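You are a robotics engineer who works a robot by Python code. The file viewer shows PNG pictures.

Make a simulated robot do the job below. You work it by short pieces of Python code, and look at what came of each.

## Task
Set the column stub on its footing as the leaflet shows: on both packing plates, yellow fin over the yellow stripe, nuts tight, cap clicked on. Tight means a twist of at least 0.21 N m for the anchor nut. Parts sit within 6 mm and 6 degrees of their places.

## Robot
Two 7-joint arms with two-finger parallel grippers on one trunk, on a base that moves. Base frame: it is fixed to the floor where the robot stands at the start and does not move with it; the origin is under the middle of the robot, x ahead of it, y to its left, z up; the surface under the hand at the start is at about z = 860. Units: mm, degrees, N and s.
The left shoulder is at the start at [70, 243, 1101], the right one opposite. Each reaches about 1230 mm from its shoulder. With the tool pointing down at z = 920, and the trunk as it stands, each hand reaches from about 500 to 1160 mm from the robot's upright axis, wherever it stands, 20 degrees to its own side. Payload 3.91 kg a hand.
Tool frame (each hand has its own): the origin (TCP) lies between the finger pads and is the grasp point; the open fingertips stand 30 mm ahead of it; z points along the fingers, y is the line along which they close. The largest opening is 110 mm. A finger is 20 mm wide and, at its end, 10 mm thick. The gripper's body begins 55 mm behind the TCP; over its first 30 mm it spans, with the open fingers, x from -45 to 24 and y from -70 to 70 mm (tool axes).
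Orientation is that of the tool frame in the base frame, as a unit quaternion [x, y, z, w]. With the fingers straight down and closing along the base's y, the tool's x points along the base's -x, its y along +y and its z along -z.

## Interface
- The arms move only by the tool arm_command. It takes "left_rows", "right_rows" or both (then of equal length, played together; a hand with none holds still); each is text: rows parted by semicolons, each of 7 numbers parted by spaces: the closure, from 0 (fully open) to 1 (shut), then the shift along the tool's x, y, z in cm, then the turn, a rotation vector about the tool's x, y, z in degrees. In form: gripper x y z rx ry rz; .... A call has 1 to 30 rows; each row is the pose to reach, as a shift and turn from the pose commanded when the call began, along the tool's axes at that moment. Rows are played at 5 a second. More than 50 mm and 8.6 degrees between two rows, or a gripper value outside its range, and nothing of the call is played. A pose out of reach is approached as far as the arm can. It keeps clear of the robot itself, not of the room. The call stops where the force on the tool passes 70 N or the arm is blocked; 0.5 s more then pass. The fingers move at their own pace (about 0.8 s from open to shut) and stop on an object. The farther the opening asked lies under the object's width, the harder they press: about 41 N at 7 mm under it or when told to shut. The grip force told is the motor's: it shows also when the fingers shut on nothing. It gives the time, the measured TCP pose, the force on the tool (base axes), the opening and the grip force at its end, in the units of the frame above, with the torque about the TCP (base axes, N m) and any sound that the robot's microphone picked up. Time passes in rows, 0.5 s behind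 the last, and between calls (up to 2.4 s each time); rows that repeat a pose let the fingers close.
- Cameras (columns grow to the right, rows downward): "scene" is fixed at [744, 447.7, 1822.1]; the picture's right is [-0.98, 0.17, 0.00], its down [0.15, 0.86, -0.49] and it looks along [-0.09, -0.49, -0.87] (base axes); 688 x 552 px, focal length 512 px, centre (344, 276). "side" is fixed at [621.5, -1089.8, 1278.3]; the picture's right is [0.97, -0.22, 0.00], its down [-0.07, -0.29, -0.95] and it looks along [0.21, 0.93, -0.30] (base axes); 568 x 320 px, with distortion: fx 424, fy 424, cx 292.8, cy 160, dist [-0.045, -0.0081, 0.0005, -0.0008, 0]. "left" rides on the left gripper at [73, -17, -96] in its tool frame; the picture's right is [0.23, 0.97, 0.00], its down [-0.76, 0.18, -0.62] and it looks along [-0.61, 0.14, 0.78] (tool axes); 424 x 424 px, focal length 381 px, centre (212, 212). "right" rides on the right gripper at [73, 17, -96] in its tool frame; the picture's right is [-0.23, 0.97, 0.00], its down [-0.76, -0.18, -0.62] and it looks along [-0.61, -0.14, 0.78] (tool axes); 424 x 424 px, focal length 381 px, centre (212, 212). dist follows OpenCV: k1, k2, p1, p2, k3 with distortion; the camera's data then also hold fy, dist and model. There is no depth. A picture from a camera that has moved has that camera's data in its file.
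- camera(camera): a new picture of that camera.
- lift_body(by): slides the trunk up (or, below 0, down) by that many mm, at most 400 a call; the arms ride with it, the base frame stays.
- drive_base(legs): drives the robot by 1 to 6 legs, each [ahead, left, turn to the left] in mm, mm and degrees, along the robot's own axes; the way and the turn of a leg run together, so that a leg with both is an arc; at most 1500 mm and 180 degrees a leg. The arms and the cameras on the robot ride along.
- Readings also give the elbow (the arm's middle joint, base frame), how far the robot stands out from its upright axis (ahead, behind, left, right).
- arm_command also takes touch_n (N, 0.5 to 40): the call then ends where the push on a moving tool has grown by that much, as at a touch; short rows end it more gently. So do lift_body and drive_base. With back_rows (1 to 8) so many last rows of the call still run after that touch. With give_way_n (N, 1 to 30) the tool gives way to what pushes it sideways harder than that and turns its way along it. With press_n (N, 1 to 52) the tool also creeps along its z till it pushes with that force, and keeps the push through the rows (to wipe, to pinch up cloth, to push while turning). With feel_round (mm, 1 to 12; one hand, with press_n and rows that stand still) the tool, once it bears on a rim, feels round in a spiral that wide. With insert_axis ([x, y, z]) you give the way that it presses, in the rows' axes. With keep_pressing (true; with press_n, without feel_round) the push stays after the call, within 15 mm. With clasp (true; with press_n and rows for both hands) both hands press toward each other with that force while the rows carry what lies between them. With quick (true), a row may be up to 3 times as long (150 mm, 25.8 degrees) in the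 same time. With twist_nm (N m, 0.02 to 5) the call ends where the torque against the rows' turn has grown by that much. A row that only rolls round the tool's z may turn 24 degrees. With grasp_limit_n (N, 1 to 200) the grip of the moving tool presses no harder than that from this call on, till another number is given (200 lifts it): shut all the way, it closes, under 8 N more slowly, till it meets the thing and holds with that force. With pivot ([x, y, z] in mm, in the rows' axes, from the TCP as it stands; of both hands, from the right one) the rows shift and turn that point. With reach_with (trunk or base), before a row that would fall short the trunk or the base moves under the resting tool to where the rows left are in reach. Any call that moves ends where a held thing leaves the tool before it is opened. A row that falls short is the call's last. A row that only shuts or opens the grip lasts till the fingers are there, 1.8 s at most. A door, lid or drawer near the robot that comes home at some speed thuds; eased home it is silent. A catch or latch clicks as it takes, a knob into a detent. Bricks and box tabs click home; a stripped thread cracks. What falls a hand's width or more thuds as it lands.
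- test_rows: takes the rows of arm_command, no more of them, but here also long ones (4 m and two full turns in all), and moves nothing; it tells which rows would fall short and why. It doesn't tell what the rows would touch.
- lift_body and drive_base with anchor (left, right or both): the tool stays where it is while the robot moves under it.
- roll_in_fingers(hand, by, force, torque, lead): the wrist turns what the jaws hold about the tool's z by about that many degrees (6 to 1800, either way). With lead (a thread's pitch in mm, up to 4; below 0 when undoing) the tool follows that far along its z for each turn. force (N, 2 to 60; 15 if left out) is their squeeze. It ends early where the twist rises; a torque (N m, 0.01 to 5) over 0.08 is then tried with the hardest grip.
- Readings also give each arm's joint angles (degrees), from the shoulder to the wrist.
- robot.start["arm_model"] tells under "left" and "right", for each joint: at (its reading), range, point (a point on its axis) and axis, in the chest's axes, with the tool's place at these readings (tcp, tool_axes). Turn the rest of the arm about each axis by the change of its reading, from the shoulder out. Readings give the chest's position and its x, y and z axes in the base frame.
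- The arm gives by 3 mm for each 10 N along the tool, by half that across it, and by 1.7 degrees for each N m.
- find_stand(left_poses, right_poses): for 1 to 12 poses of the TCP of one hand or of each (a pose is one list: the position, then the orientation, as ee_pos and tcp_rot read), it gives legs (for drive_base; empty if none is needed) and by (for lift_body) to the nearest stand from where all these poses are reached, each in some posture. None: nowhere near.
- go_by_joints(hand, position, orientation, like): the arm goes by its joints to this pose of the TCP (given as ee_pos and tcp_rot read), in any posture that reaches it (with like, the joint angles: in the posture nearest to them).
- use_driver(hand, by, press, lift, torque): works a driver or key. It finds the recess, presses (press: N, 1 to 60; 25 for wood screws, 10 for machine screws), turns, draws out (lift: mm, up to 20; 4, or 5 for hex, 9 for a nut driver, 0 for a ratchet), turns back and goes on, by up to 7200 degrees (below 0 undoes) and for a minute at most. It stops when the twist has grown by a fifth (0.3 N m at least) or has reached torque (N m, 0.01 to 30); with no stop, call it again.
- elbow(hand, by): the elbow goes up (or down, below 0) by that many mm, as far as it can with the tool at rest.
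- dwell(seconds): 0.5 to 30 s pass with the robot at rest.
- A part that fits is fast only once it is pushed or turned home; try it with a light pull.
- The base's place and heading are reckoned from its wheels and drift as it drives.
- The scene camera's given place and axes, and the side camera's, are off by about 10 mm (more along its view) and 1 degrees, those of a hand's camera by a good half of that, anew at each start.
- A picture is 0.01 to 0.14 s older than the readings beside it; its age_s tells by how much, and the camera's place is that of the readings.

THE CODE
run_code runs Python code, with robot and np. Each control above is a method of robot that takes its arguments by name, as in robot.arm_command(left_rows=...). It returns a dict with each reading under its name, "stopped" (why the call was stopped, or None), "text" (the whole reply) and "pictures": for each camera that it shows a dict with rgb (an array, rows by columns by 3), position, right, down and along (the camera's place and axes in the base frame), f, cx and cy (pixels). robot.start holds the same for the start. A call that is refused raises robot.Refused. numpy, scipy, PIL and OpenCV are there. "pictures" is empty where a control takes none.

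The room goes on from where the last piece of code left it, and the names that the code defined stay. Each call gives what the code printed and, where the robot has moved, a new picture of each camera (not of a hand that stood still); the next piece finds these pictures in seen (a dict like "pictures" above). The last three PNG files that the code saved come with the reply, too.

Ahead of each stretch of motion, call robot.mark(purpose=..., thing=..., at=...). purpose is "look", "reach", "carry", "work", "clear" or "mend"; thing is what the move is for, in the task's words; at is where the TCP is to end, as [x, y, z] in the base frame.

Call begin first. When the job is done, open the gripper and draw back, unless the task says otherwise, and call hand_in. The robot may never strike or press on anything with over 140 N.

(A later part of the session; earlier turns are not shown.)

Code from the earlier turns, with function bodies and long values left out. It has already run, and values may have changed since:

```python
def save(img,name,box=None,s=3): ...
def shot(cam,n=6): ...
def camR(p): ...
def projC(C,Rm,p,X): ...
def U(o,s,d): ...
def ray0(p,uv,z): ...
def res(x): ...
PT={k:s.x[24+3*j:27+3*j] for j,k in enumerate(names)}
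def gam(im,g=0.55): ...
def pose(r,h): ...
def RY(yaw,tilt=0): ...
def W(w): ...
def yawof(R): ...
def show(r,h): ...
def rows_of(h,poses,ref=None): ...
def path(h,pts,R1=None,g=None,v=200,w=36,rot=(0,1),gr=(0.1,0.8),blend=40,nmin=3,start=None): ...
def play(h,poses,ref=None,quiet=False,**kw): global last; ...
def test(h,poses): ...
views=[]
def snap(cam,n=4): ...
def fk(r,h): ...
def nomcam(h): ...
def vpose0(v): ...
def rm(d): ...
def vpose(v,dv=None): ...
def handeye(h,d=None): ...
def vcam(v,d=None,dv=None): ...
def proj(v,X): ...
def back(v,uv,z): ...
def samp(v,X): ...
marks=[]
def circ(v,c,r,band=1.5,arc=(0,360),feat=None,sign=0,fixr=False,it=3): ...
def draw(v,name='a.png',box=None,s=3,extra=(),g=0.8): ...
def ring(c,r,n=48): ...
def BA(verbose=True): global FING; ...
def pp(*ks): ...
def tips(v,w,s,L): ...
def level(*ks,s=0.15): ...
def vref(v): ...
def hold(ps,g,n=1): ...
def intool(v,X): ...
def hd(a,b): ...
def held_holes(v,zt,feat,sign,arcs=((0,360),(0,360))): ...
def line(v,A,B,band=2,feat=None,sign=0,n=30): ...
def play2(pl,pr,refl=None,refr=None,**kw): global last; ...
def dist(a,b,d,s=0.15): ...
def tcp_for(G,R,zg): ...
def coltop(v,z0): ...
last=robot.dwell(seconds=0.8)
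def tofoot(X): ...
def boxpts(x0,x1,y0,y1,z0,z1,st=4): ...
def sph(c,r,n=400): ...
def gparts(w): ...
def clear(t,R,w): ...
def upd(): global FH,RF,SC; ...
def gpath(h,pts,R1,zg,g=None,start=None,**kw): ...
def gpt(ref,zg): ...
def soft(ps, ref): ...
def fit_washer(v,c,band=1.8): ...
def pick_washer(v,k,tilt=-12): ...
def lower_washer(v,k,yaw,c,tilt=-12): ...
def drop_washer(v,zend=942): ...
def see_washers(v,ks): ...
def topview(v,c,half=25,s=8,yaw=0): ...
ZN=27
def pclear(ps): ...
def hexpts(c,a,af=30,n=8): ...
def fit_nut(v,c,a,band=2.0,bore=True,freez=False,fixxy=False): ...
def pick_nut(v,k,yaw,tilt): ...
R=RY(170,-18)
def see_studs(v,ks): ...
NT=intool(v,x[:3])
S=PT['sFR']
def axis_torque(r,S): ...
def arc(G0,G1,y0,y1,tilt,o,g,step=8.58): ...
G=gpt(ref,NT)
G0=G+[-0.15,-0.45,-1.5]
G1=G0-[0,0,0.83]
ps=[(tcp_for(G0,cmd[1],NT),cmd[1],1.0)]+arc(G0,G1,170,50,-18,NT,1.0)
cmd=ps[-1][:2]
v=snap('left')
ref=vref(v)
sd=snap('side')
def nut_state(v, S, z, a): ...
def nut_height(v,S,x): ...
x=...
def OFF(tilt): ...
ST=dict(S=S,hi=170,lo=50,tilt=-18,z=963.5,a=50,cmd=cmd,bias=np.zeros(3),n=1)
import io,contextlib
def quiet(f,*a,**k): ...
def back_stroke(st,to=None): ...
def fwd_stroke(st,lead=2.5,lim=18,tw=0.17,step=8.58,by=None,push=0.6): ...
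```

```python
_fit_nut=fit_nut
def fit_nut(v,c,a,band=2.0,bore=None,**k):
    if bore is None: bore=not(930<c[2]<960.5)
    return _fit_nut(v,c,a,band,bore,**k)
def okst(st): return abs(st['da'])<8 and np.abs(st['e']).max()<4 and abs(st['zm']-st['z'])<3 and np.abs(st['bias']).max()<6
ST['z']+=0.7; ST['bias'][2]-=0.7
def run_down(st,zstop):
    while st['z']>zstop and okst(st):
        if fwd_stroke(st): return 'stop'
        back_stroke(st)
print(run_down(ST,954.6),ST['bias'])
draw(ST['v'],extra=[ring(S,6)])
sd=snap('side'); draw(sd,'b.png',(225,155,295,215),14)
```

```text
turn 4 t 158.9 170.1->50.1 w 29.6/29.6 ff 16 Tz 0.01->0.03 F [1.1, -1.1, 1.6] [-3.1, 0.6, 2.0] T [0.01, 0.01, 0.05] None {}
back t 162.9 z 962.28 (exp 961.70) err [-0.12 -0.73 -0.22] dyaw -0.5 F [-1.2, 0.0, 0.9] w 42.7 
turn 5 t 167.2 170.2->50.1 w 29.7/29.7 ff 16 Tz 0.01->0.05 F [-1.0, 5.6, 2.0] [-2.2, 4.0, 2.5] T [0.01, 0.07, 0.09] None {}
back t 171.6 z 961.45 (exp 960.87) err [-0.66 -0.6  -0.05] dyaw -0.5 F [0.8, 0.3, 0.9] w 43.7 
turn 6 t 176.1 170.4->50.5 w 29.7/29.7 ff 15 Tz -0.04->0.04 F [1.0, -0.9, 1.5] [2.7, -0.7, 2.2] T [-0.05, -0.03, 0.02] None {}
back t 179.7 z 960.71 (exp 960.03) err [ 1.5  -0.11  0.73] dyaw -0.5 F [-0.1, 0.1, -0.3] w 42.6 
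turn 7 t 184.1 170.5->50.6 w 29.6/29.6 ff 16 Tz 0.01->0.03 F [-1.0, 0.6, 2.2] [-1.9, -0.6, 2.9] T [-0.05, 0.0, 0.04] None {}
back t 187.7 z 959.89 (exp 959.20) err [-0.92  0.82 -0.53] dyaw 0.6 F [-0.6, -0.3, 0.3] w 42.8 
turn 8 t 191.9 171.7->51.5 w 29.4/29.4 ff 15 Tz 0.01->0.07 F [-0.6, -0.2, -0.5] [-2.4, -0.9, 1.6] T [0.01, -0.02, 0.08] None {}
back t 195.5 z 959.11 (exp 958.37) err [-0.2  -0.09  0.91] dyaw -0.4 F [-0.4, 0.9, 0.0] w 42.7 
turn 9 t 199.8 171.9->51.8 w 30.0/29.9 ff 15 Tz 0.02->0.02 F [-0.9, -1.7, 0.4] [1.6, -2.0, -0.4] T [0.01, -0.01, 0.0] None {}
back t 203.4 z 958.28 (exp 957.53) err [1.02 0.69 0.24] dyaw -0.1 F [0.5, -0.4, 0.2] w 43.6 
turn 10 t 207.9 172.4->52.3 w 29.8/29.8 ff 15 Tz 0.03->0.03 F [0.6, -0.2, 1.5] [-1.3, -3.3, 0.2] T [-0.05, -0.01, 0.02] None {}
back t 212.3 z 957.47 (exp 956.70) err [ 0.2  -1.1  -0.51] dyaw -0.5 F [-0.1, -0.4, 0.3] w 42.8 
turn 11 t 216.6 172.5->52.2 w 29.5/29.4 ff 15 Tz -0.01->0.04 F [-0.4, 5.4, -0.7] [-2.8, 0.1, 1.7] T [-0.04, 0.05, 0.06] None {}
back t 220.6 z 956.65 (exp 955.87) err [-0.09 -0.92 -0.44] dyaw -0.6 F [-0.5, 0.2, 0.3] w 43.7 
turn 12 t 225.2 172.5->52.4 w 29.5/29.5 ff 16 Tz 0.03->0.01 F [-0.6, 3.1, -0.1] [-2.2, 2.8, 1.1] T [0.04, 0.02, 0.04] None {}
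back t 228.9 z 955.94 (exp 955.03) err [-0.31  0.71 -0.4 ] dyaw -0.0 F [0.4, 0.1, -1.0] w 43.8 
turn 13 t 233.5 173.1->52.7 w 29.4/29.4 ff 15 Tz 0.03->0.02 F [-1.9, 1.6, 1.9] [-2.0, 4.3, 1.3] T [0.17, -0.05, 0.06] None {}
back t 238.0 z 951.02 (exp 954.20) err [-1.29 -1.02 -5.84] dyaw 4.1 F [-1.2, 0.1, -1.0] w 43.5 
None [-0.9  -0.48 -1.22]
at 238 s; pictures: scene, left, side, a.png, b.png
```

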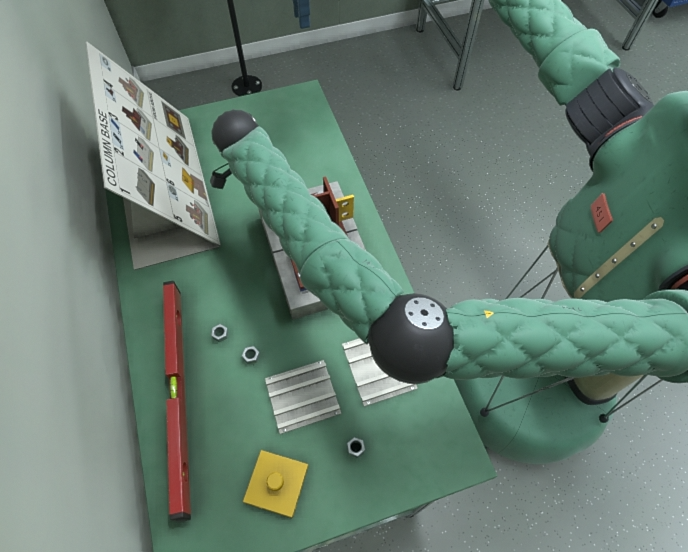

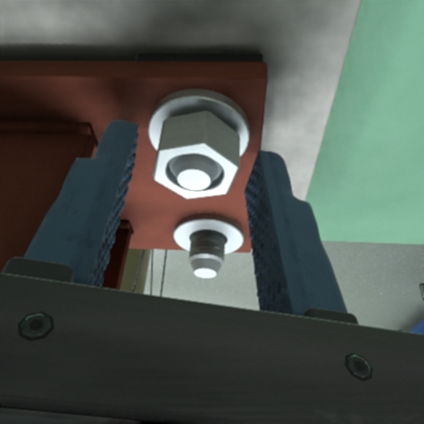

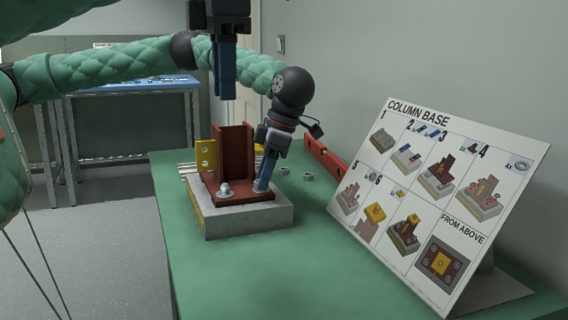

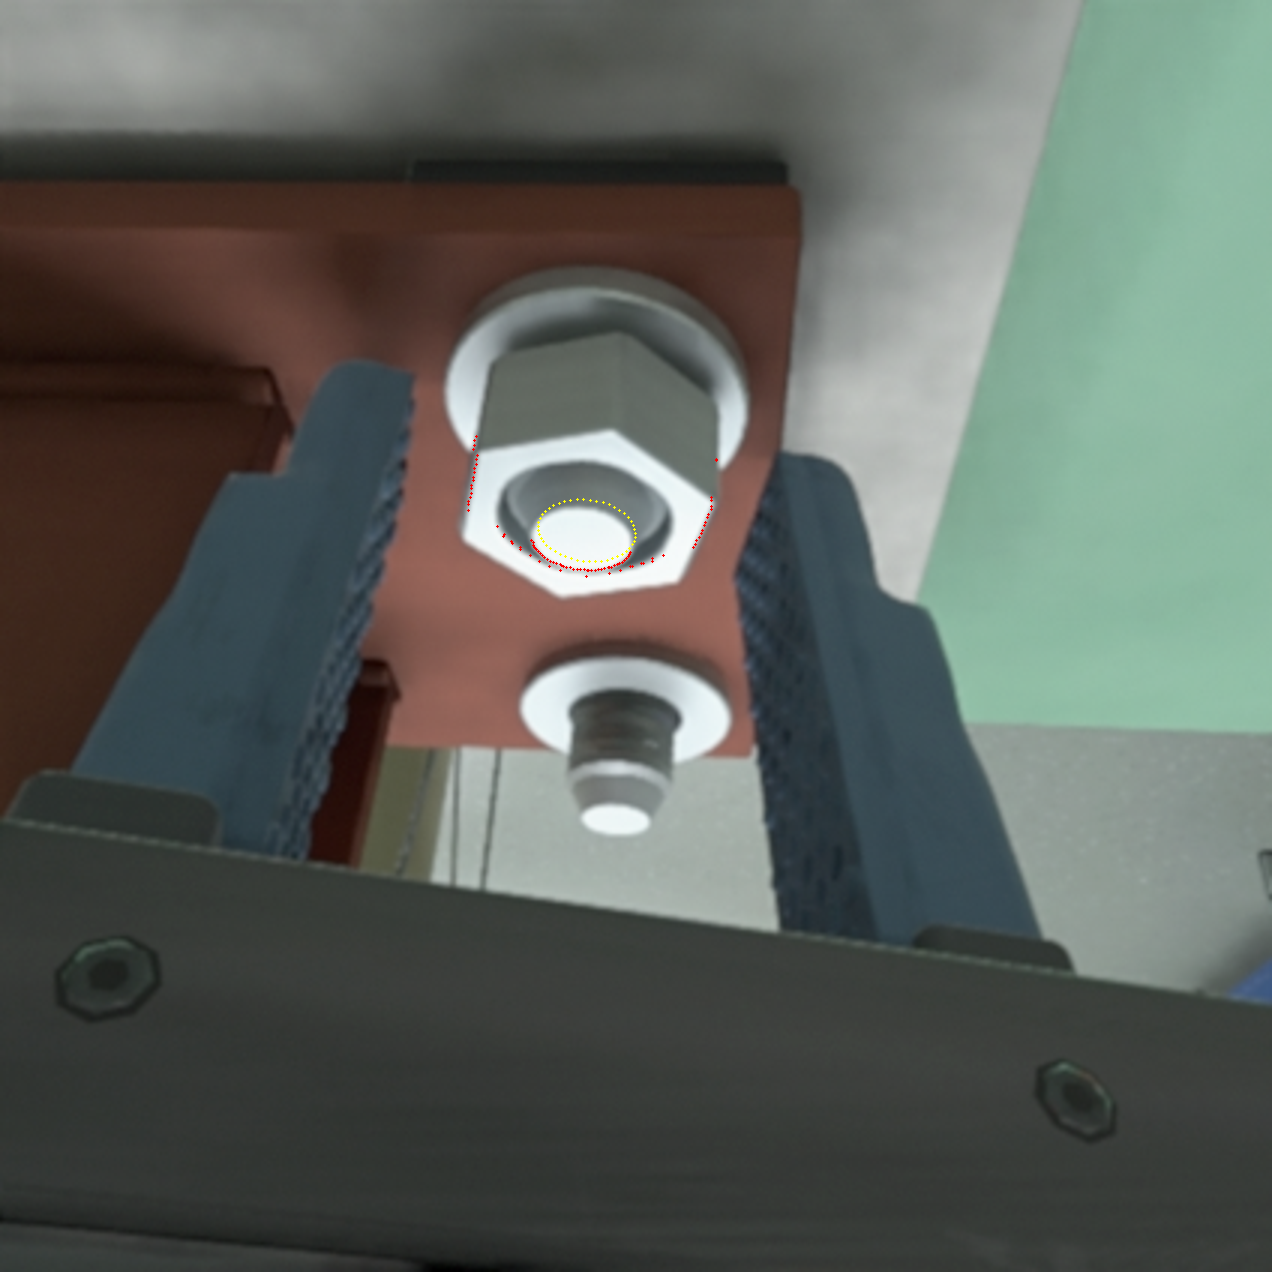

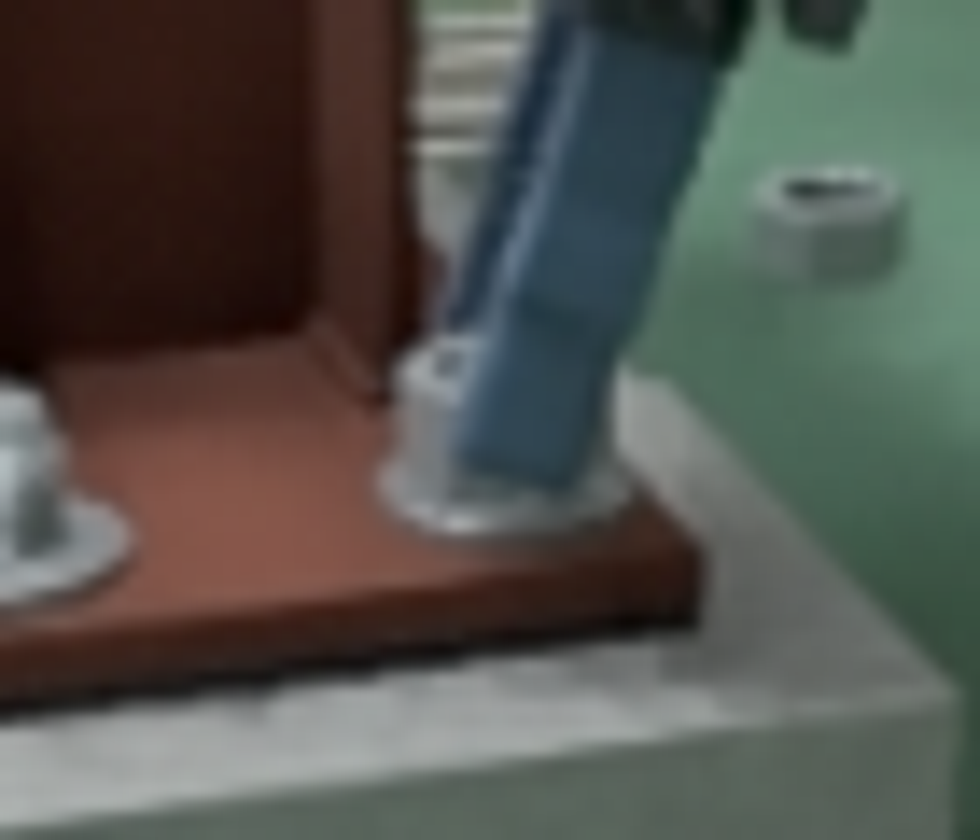

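```python
def coarse(v,c,a,rng=4.0):
    P=[];N=[]
    for i in range(6):
        t=np.radians(a+30+60*i); n=np.array([np.cos(t),np.sin(t),0]); d=np.array([-n[1],n[0],0])
        for u in np.linspace(-7,7,7): P.append(n*14.9+d*u); N.append(n)
    for t in np.radians(np.arange(0,360,15)): n=np.array([np.cos(t),np.sin(t),0]); P.append(n*10.6); N.append(n)
    P=np.array(P)+c; N=np.array(N); g=np.arange(-rng,rng+.01,0.4); D=np.array([(x,y,0) for x in g for y in g])
    E=np.linalg.norm(samp(v,D[:,None]+P+N*0.6)-samp(v,D[:,None]+P-N*0.6),axis=2)
    return np.array(c)+D[np.sqrt(np.nan_to_num(E)).mean(1).argmax()]
def nut_state(v,S,z,a):
    x=fit_nut(v,coarse(v,[*S[:2],z],a),a,1.3); C,_=vcam(v); return x,C,hd(C,S)[0]
def look_nut(st,v):
    S=st['S']; o=OFF(st['tilt']); x,_,_=quiet(nut_state,v,S,st['z'],st['a'])
    try: z,c=nut_height(v,S,x)
    except Exception: z=st['z']
    yh=yawof(vref(v)[1]); yh+=360*(yh<-90); st.update(v=v,zm=z,e=x[:3]-gpt(vref(v),o),da=x[3]-yh-0.3)
def back_stroke(st,to=None):
    S,tilt=st['S'],st['tilt']; o=OFF(tilt); cmd=st['cmd']; y0=yawof(cmd[1]); y0+=360*(y0<-90)
    to=st['a']+60*np.floor((st['hi']+5-st['a'])/60) if to is None else to
    G0=gpt(cmd,o); G1=np.array([*S[:2],st['z']])+st['bias']
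    ps=[(cmd[0],cmd[1],W(43))]+arc(G0,G1,y0,to,tilt,o,W(43))
    robot.mark(purpose='work',thing='anchor nut',at=ps[-1][0].tolist())
    r=play('left',ps,cmd,quiet=True); st['cmd']=ps[-1][:2]; assert not r['stopped'],r['stopped']
    st['a']=to; look_nut(st,quiet(snap,'left',2))
    print('back t %.1f z %.2f (exp %.2f) err'%(r['time_s'],st['zm'],st['z']),st['e'],'dyaw %.1f'%st['da'],'F',r['left_force'])
marks.clear(); look_nut(ST,ST['v']); print(ST['zm'],ST['e'],ST['da'])
print(run_down(ST,950.5),ST['bias']); print(last['text'])
draw(ST['v'],extra=[ring(S,6)])
```

```text
955.0230319214581 [-3.1  -0.46 -2.66] -0.9423913012376659
turn 14 t 242.4 172.7->52.9 w 29.7/29.6 ff 15 Tz -0.05->0.03 F [2.4, -0.7, -0.7] [5.5, 2.1, 1.5] T [0.04, -0.04, 0.01] None {}
back t 246.8 z 953.61 (exp 953.37) err [-0.46 -0.03 -0.13] dyaw 0.0 F [-0.4, 0.1, 0.3]
turn 15 t 251.3 173.4->53.6 w 29.7/29.7 ff 15 Tz 0.01->0.01 F [-1.9, -0.1, 0.1] [8.6, 2.7, 2.3] T [0.09, -0.25, -0.02] None {}
back t 255.8 z 950.89 (exp 952.53) err [-0.54  0.09 -0.71] dyaw -0.4 F [-0.4, 0.2, 0.3]
turn 16 t 258.0 173.6->161.4 w 29.4/29.5 ff 16 Tz -0.03->-0.09 F [3.0, -1.1, 1.9] [1.6, 0.0, 0.0] T [-0.07, -0.13, -0.09] stopped in row 3 (left hand): the torque grew by the amount asked; the commanded pose is now the measured one {}
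stop [0. 0. 0.]
time_s: 258.0
left_ee_pos: [755.5, -249.4, 972.6]
left_tcp_rot: [0.975, -0.161, -0.153, -0.026]
left_force: [1.6, 0.0, 0.0]
left_wrist_torque: [-0.07, -0.13, -0.09]
left_gripper_width: 29.5
left_finger_force: 16.0
left_joint angles: [100.8, -1.0, -98.9, 71.2, -63.2, 95.7, 52.3]
left_elbow: [603.4, 198.1, 1198.3]
right_ee_pos: [659.4, -518.4, 1213.1]
right_tcp_rot: [0.998, 0.071, 0.0, -0.001]
right_force: [-0.2, 0.2, -0.5]
right_wrist_torque: [-0.01, 0.01, 0.03]
right_gripper_width: 27.8
right_finger_force: 0.0
right_joint angles: [125.4, 71.0, -98.6, 102.9, -73.2, 111.2, 25.8]
right_elbow: [245.6, -739.7, 1223.4]
left joints allow a turn about the tool's z of: [220.0, -140.0]
trunk travel left (down, up): [-548.0, 392.0]
robot x, y, heading: [-0.1, 2.7, -0.2]
stands out: [884.0, 270.0, 307.0, 832.0]
chest position: [11.0, -3.9, 1101.8]
chest axes: [[1.0, -0.0002, -0.0099], [0.0003, 1.0, 0.005], [0.0099, -0.005, 0.9999]]
stopped in row 3 (left hand): the torque grew by the amount asked; the commanded pose is now the measured one
at 258 s; pictures: scene, left, side, a.png
```

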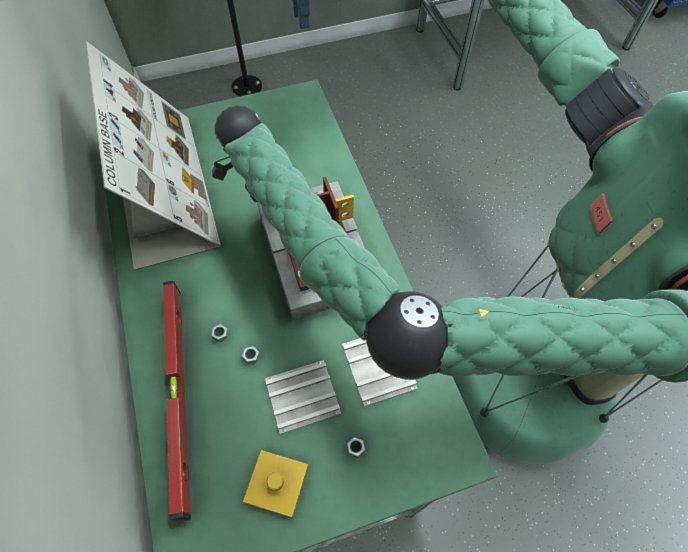

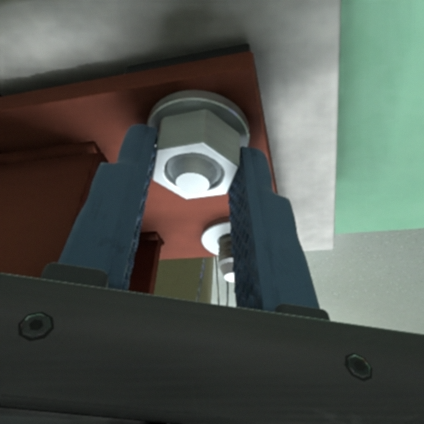

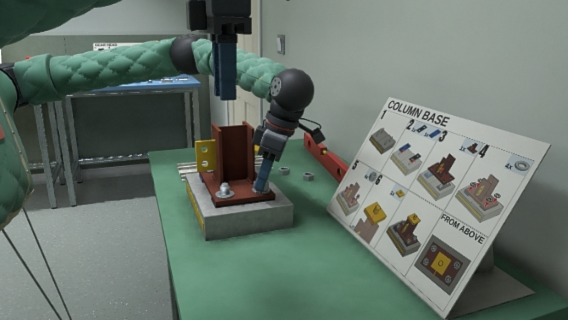

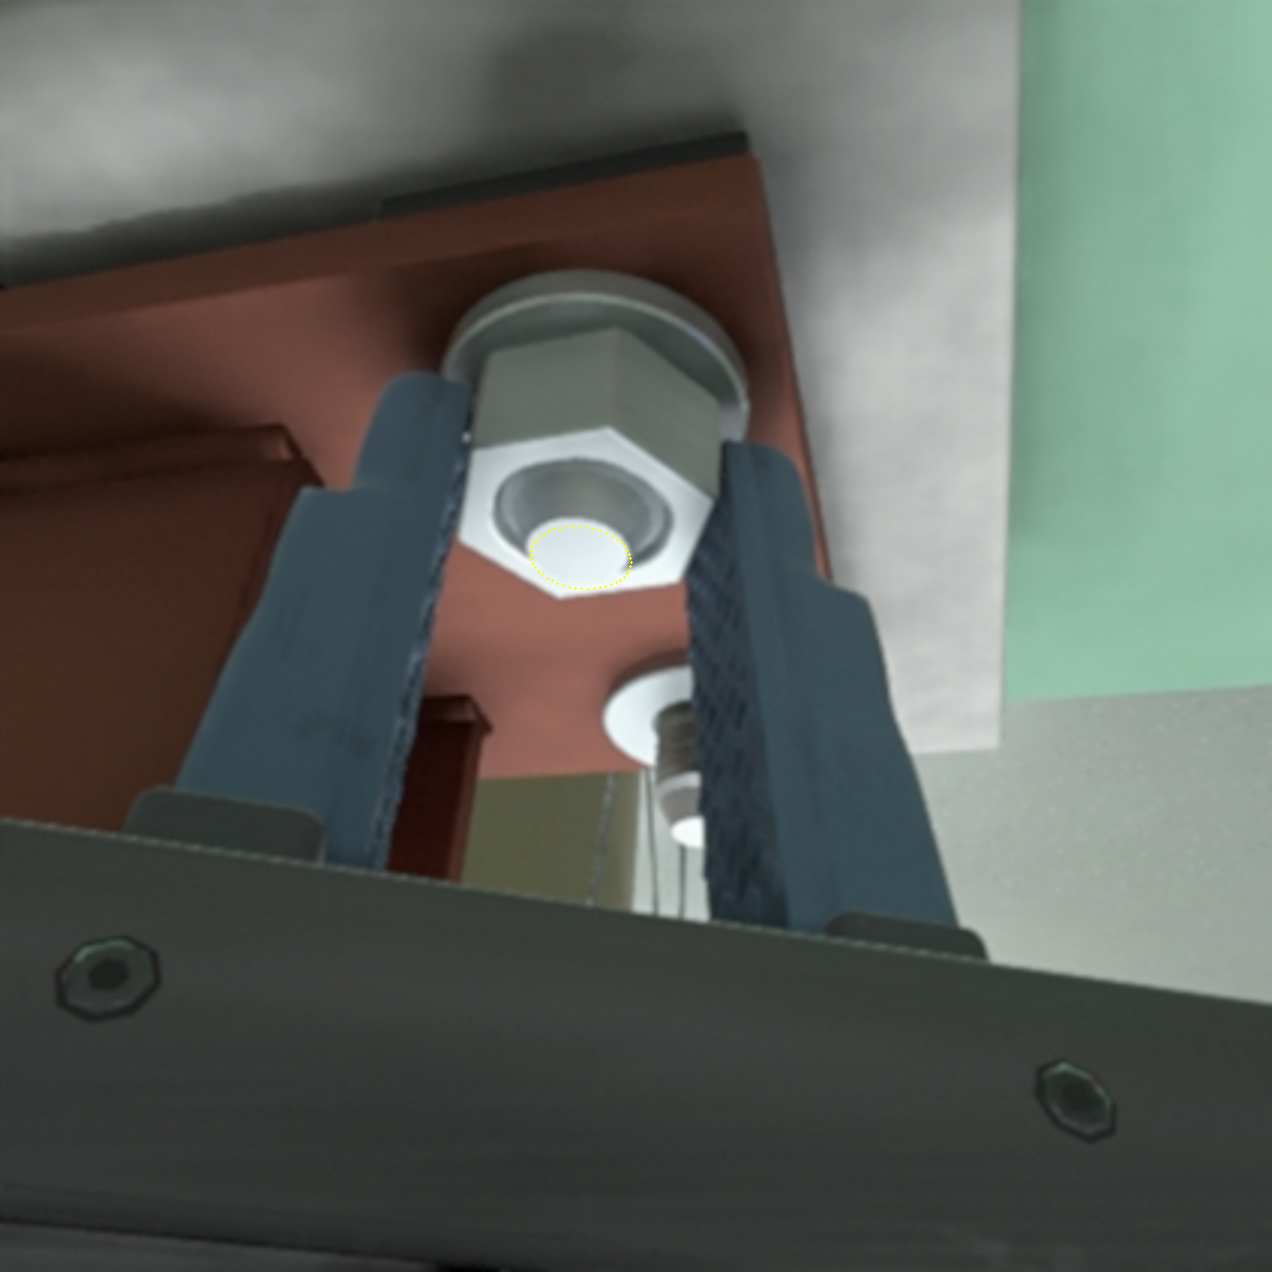

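```python
def tighten(st,goal=0.34,stepdeg=2.0,nmax=12):
    S,tilt=st['S'],st['tilt']; o=OFF(tilt); cmd=st['cmd']; G=gpt(cmd,o); a=st['a']
    robot.mark(purpose='work',thing='anchor nut',at=cmd[0].tolist())
    r=play('left',[(cmd[0],cmd[1],1.0)],cmd,quiet=True,grasp_limit_n=200); print('grip',r['left_gripper_width'],r['left_finger_force'],axis_torque(r,S))
    for i in range(nmax):
        ps=arc(G,G,a,a-stepdeg,tilt,o,1.0,stepdeg/2); r=play('left',ps,cmd,quiet=True,twist_nm=0.6); cmd=ps[-1][:2]; a-=stepdeg; T=axis_torque(r,S)
        print('%.1f cmd %.1f yaw %.2f Tz %.3f'%(r['time_s'],a,yawof(pose(r,'left')[1]),T),r['left_force'],r['left_wrist_torque'],r['left_gripper_width'],r['left_finger_force'],r['stopped'],{k:x for k,x in r.items() if k not in robot.start and 'allow' not in k})
        if T>goal or r['stopped']: break
    st['cmd']=cmd; st['a']=a; st['v']=quiet(snap,'left')
tighten(ST); marks.clear(); look_nut(ST,ST['v']); print(ST['da'],ST['e']); draw(ST['v'],s=2)
```

```text
grip 29.1 39.0 -0.2086901990081418
259.3 cmd 159.4 yaw 160.64 Tz 0.361 [-2.2, 0.9, -0.2] [0.06, -0.02, 0.36] 29.1 40.0 None {}
-0.6851217858947962 [ 0.71 -0.8   0.55]
at 259 s; pictures: scene, side, a.png
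```

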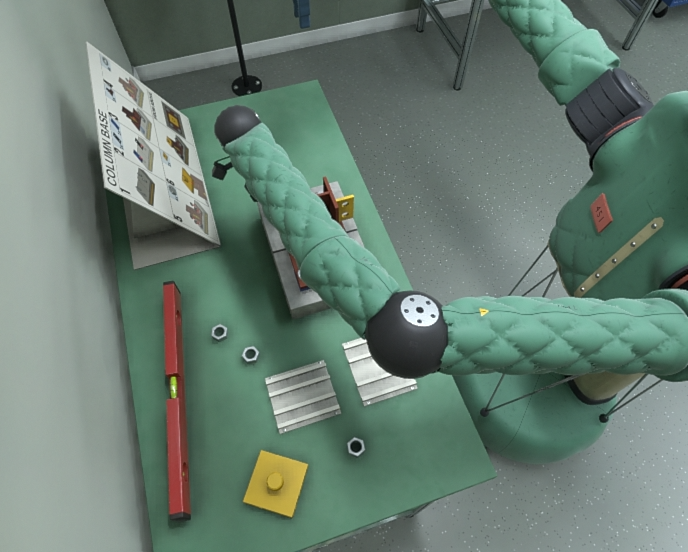

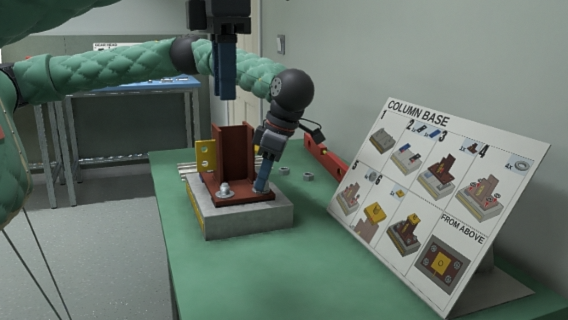

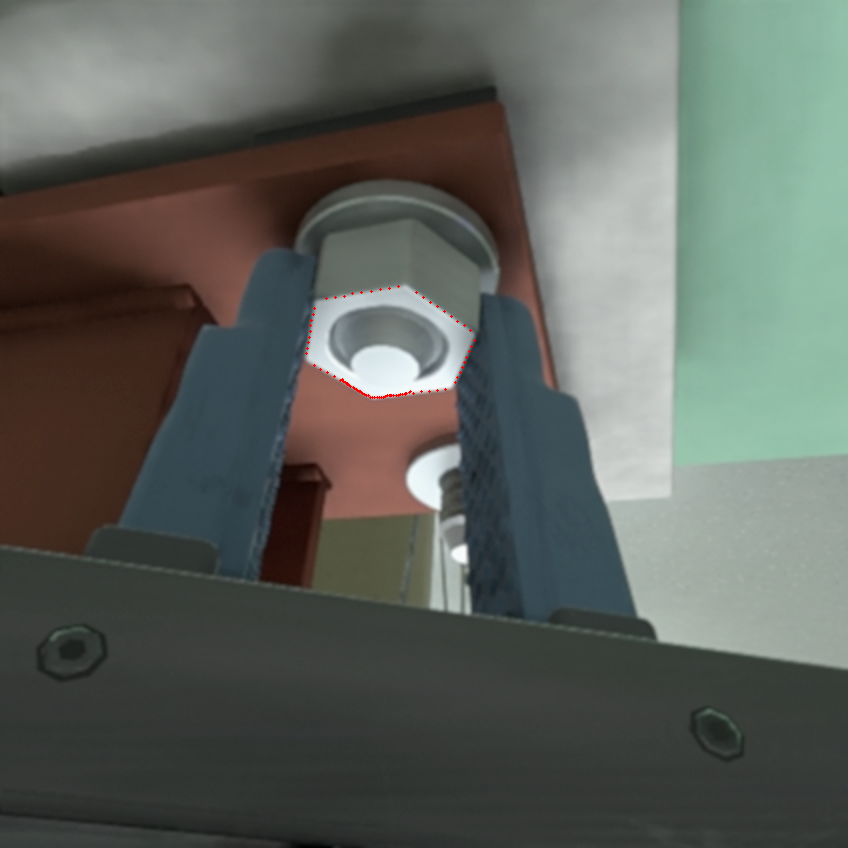

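```python
v=ST['v']; x,_,_=nut_state(v,S,952.4,160); marks.clear(); print(gpt(vref(v),OFF(-18)),S)
draw(v,'a.png',(135,75,265,210),9,extra=[hexpts(x[:3],x[3],n=14),hexpts(x[:3]-[0,0,16],x[3],n=14),ring([*x[:2],936.2],20,120),ring([*x[:2],932.2],20,120),ring([*x[:2],958.3],6)],g=0.7)
sd=snap('side',8); draw(sd,'b.png',(212,170,282,205),16,extra=[ring([*S[:2],936.2],20),ring([*PT['sNR'][:2],936.2],20),hexpts([*S[:2],952.4],160)])
```

```text
nut [ 748.11 -247.33  952.4   160.28] res 0.27 n 54
[ 747.46 -246.56  951.9 ] [ 749.48 -247.81  958.3 ]
at 259 s; pictures: a.png, b.png
```

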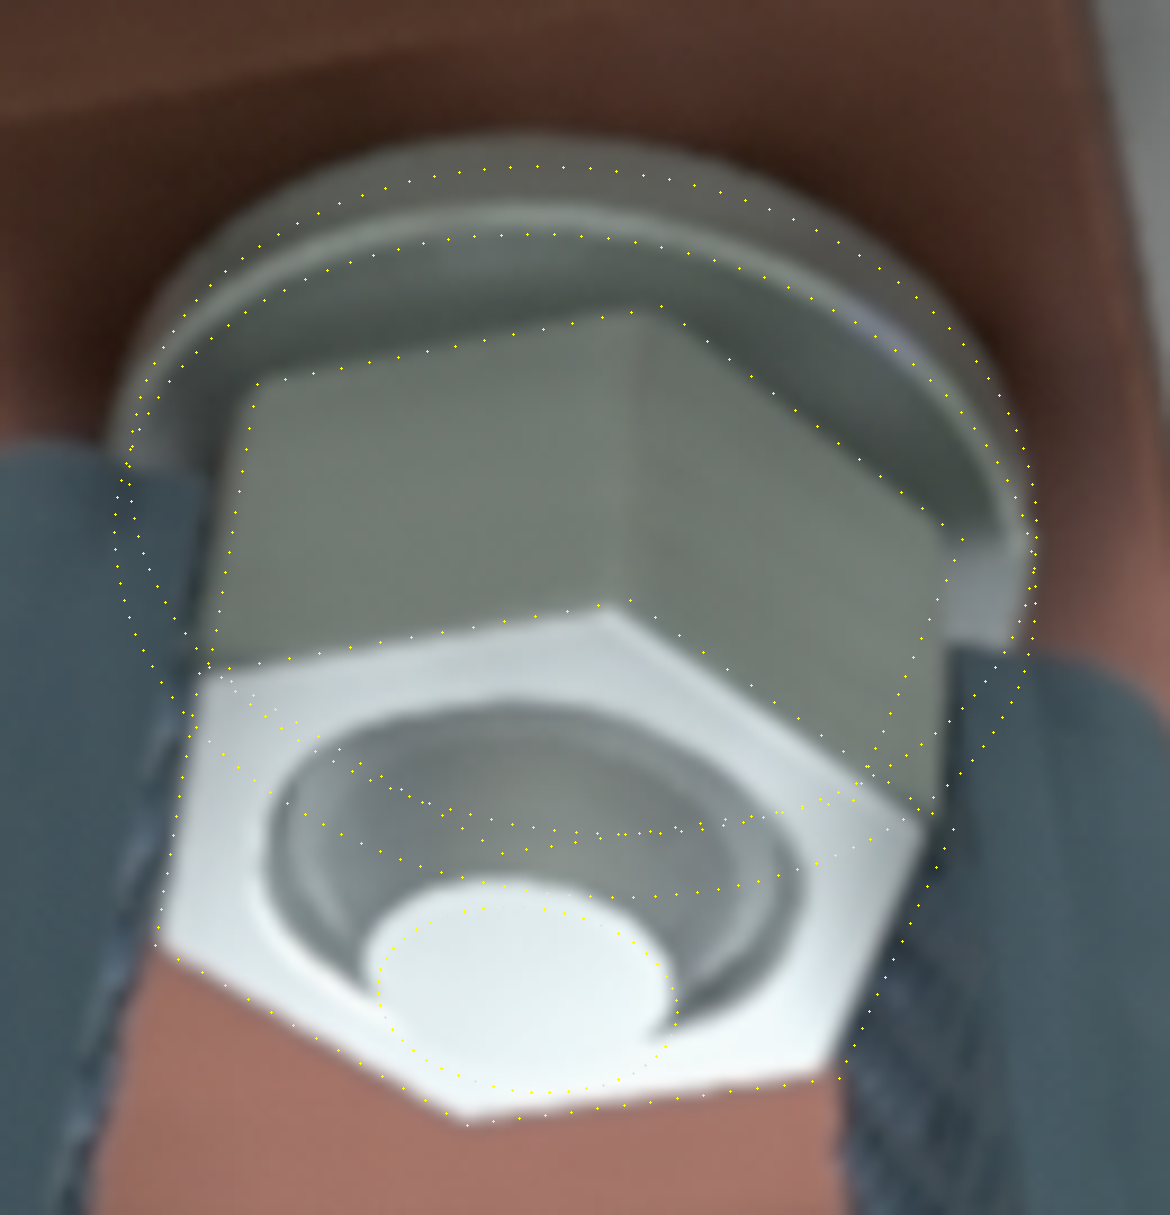

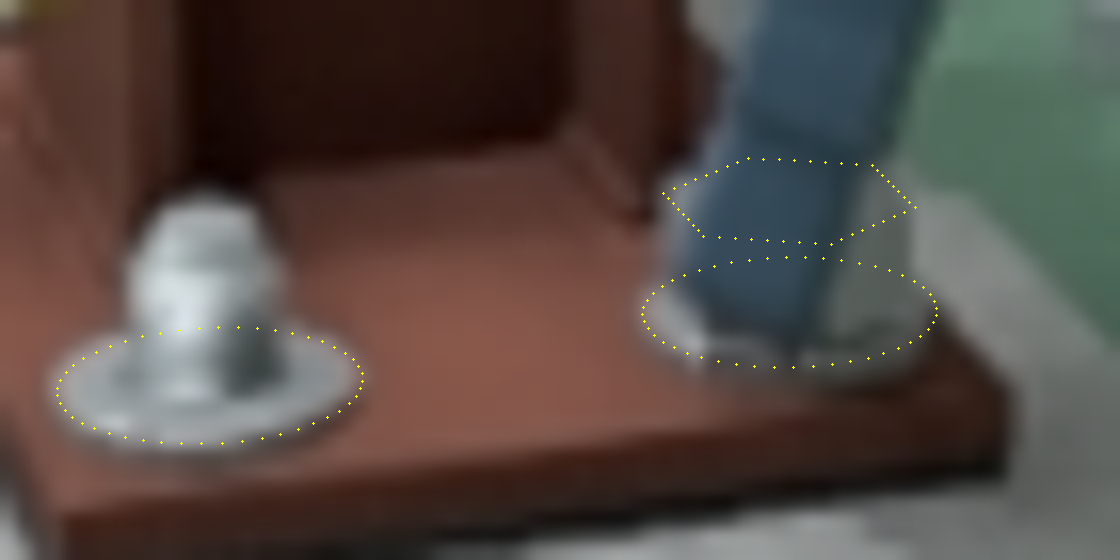

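```python
def release_nut(st):
    cmd=st['cmd']; robot.mark(purpose='clear',thing='anchor nut',at=cmd[0].tolist())
    play('left',[(cmd[0],cmd[1],W(44))],cmd); return snap('left')
v=release_nut(ST); draw(v,'b.png',(100,60,300,260),5)
ref=vref(v); G=gpt(ref,ZN); T=PT['n2']; R=RY(142,-18)
ps=gpath('left',[[G[0]+2,G[1]-2,990],[835,-225,1000],[T[0]-10,T[1]-20,960],[*T[:2],903]],R,ZN,W(48),start=ref,v=190,blend=40,rot=(0.4,0.9)); print(pclear(ps),pclear(ps[2:]),len(ps),clear(tcp_for([*T[:2],871],R,ZN),R,46)); assert pclear(ps)[0]>5; test('left',ps)
robot.mark(purpose='reach',thing='anchor nut',at=tcp_for(T-[0,0,5],R,ZN).tolist())
play('left',ps,ref); v=snap('left'); marks.clear()
draw(v,s=2,extra=[hexpts(T,142),ring(T,10.5)])
sd=snap('side',8); draw(sd,'c.png',(212,170,282,205),16)
```

```text
t 259.8 left [ 756.3 -250.6  973. ] yaw 160.01 z [-0.2893, 0.111, -0.9508] w 44.3 ff 0.0 F [0.2, 0.3, -0.8] T [0.02, -0.01, 0.02] stop None
   q [100.8, -1.3, -98.9, 70.9, -63.4, 96.1, 51.0] chest [10.6, -4.5, 1101.9] base [-0.1, 2.7, -0.2] {'left_mean force': [-1.17, 0.68, -0.56], 'right_mean force': [-0.25, 0.04, -0.15], "left joints allow a turn about the tool's z of": [220.0, -140.0]}
view 94 cam in tool [ 72.17 -18.39 -95.03] [-32.51 -25.73  73.84]
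(np.float64(8.8), 'fing', 0) (np.float64(15.0), 'fing', 11) 14 (np.float64(8.6), 'fing')
every row is in reach
t 263.0 left [927.1 -16.5 928. ] yaw 141.88 z [-0.2446, 0.187, -0.9514] w 47.1 ff 0.1 F [-0.1, 0.8, 0.5] T [0.01, 0.02, -0.03] stop None
   q [98.0, 9.9, -103.8, 59.9, -73.7, 100.4, 10.3] chest [11.4, -4.7, 1101.8] base [-0.1, 2.7, -0.2] {"left joints allow a turn about the tool's z of": [180.0, -170.0]}
view 95 cam in tool [ 72.   -18.86 -97.79] [-32.49 -25.69  73.79]
at 263 s; pictures: scene, left, side, b.png, a.png, c.png
```

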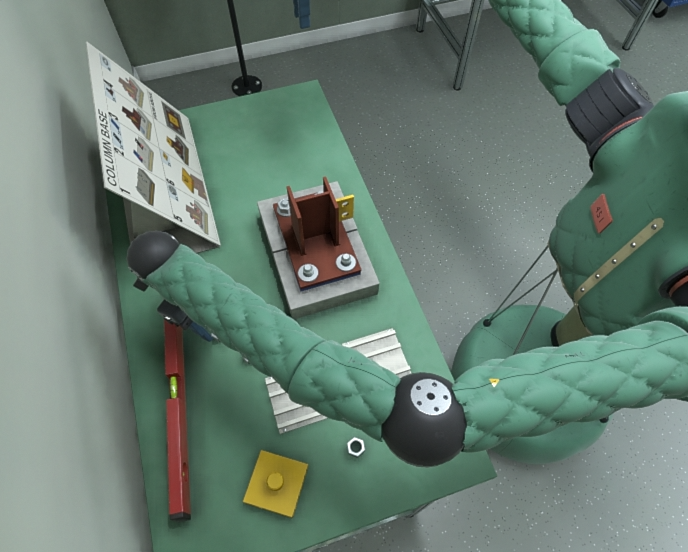

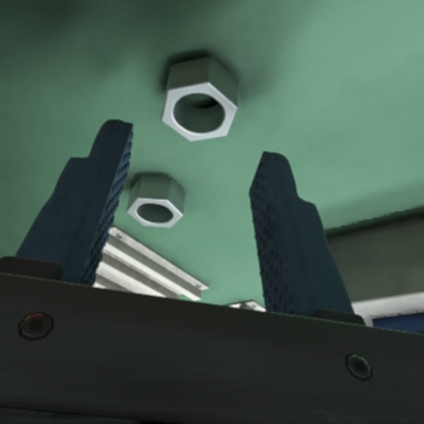

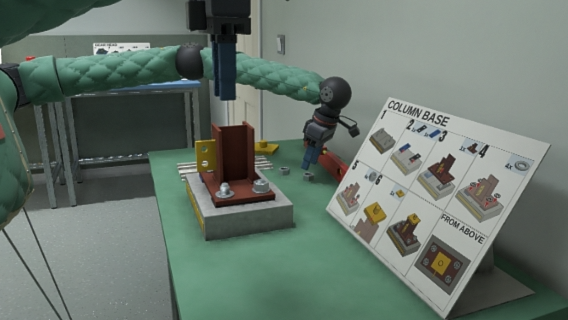

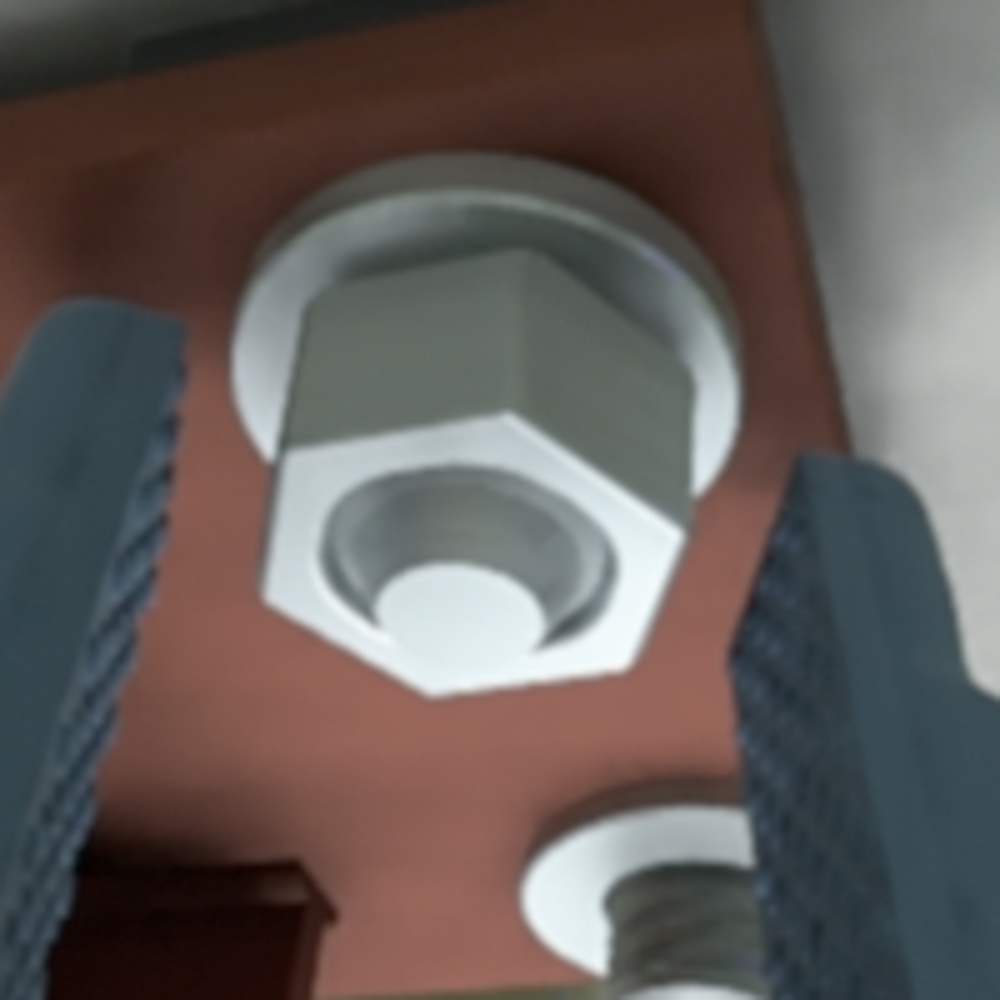

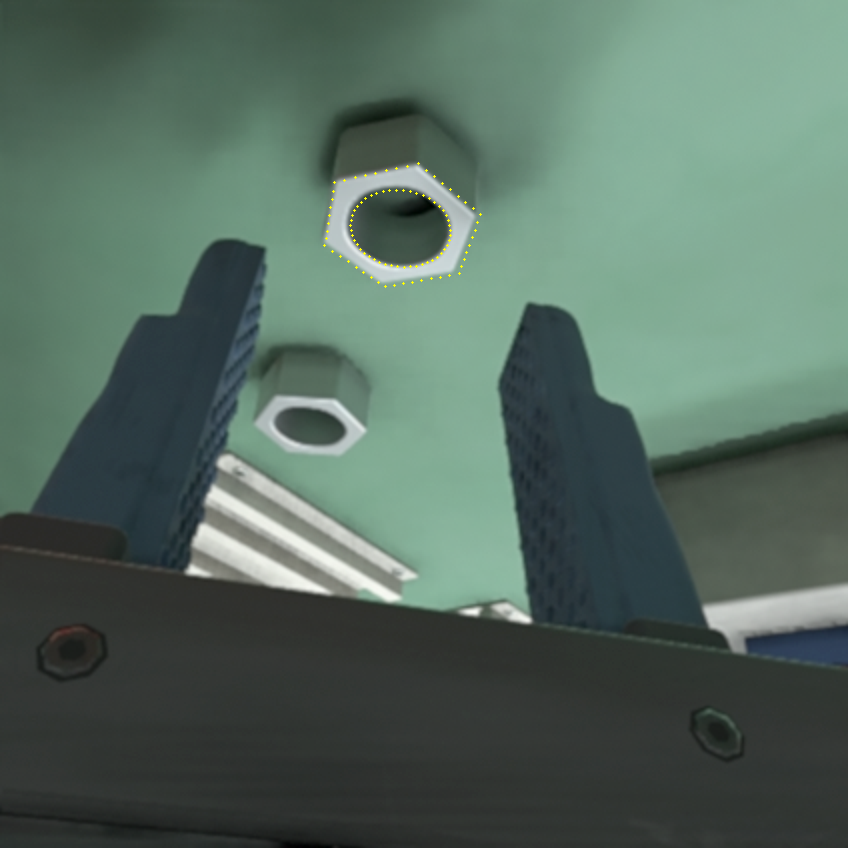

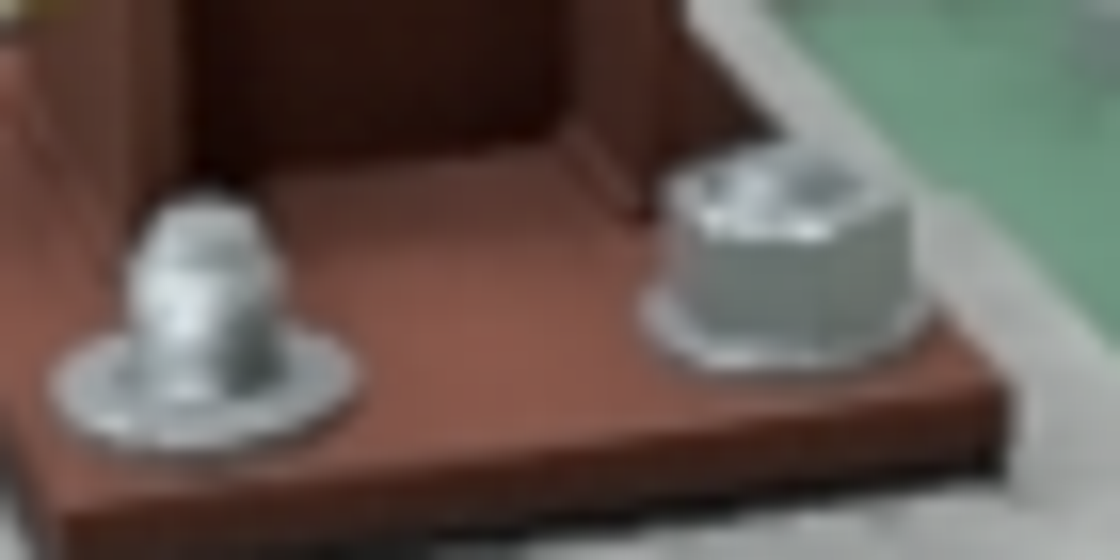

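```python
x=fit_nut(v,PT['n3'],121,2.5); v['obs']['n3']=(*proj(v,x[:3])[0],0.5)
v=pick_nut(v,'n2',142,-18); ref=vref(v); x=fit_nut(v,coarse(v,PT['n2'],142),142,1.3); NT=intool(v,x[:3]); print(NT); draw(v,'b.png',s=2)
G=gpt(ref,ZN); S=PT['sNR']; R=RY(146,-18)
ps=gpath('left',[[*G[:2],925],[850,-130,1000],[805,-295,1010],[S[0]+12,S[1]-22,1010],[*S[:2],1000]],R,ZN,start=ref,v=160,blend=45,rot=(0.3,1)); print(pclear(ps),pclear(ps[3:]),len(ps)); test('left',ps)
if abs(last['left_gripper_width']-29.2)<1 and pclear(ps)[0]>6:
    robot.mark(purpose='carry',thing='anchor nut',at=tcp_for([*S[:2],964],R,NT).tolist())
    play('left',soft(ps,ref),ref)
    v=snap('left'); marks.clear(); ref=vref(v); x=fit_nut(v,gpt(ref,NT),146); print(intool(v,x[:3]))
    draw(v,extra=[ring(S,6),PT['qNR'],hexpts(x[:3]-[0,0,16],x[3])])
```

```text
nut [863.26  48.39 875.81 122.2 ] res 0.24 n 99
nut [921.09 -10.13 875.82 143.8 ] res 0.27 n 99
[-0.17 -0.1   0.07 -0.    0.01  0.  ]
nut [920.75 -10.12 875.67 143.58] res 0.26 n 99
t 265.1 left [926.5 -14.9 895.5] yaw 143.42 z [-0.2454, 0.1831, -0.952] w 29.4 ff 40.7 F [0.0, -0.4, 0.4] T [0.0, 0.0, -0.02] stop None
   q [96.2, 9.8, -104.4, 59.7, -74.6, 98.6, 11.7] chest [11.5, -4.9, 1101.8] base [-0.1, 2.7, -0.2] {'left_mean force': [-0.02, -0.3, 0.15], 'right_mean force': [0.15, 0.28, 0.09], "left joints allow a turn about the tool's z of": [180.0, -170.0]}
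view 97 cam in tool [ 73.78 -18.53 -97.98] [-32.49 -25.78  73.79]
nut [919.66  -9.13 875.67 142.27] res 0.26 n 99
[-2.95  0.24 22.64]
(np.float64(14.4), 'fing', 0) (np.float64(16.6), 'body', 18) 22
every row is in reach
t 269.9 left [ 677.1 -265.9 1023.8] yaw 145.86 z [-0.2602, 0.1749, -0.9496] w 29.4 ff 40.6 F [1.0, 0.4, -1.0] T [-0.03, -0.01, -0.01] stop None
   q [104.6, -1.3, -96.0, 80.1, -61.8, 98.6, 46.5] chest [9.9, -6.5, 1102.4] base [-0.1, 2.7, -0.2] {"left joints allow a turn about the tool's z of": [220.0, -150.0]}
view 98 cam in tool [ 71.11 -17.27 -95.85] [-32.49 -25.68  73.78]
nut [ 668.11 -259.8  1003.39  146.44] res 0.16 n 88
[-3.18  0.04 22.71]
at 270 s; pictures: scene, left, side, b.png, a.png
```

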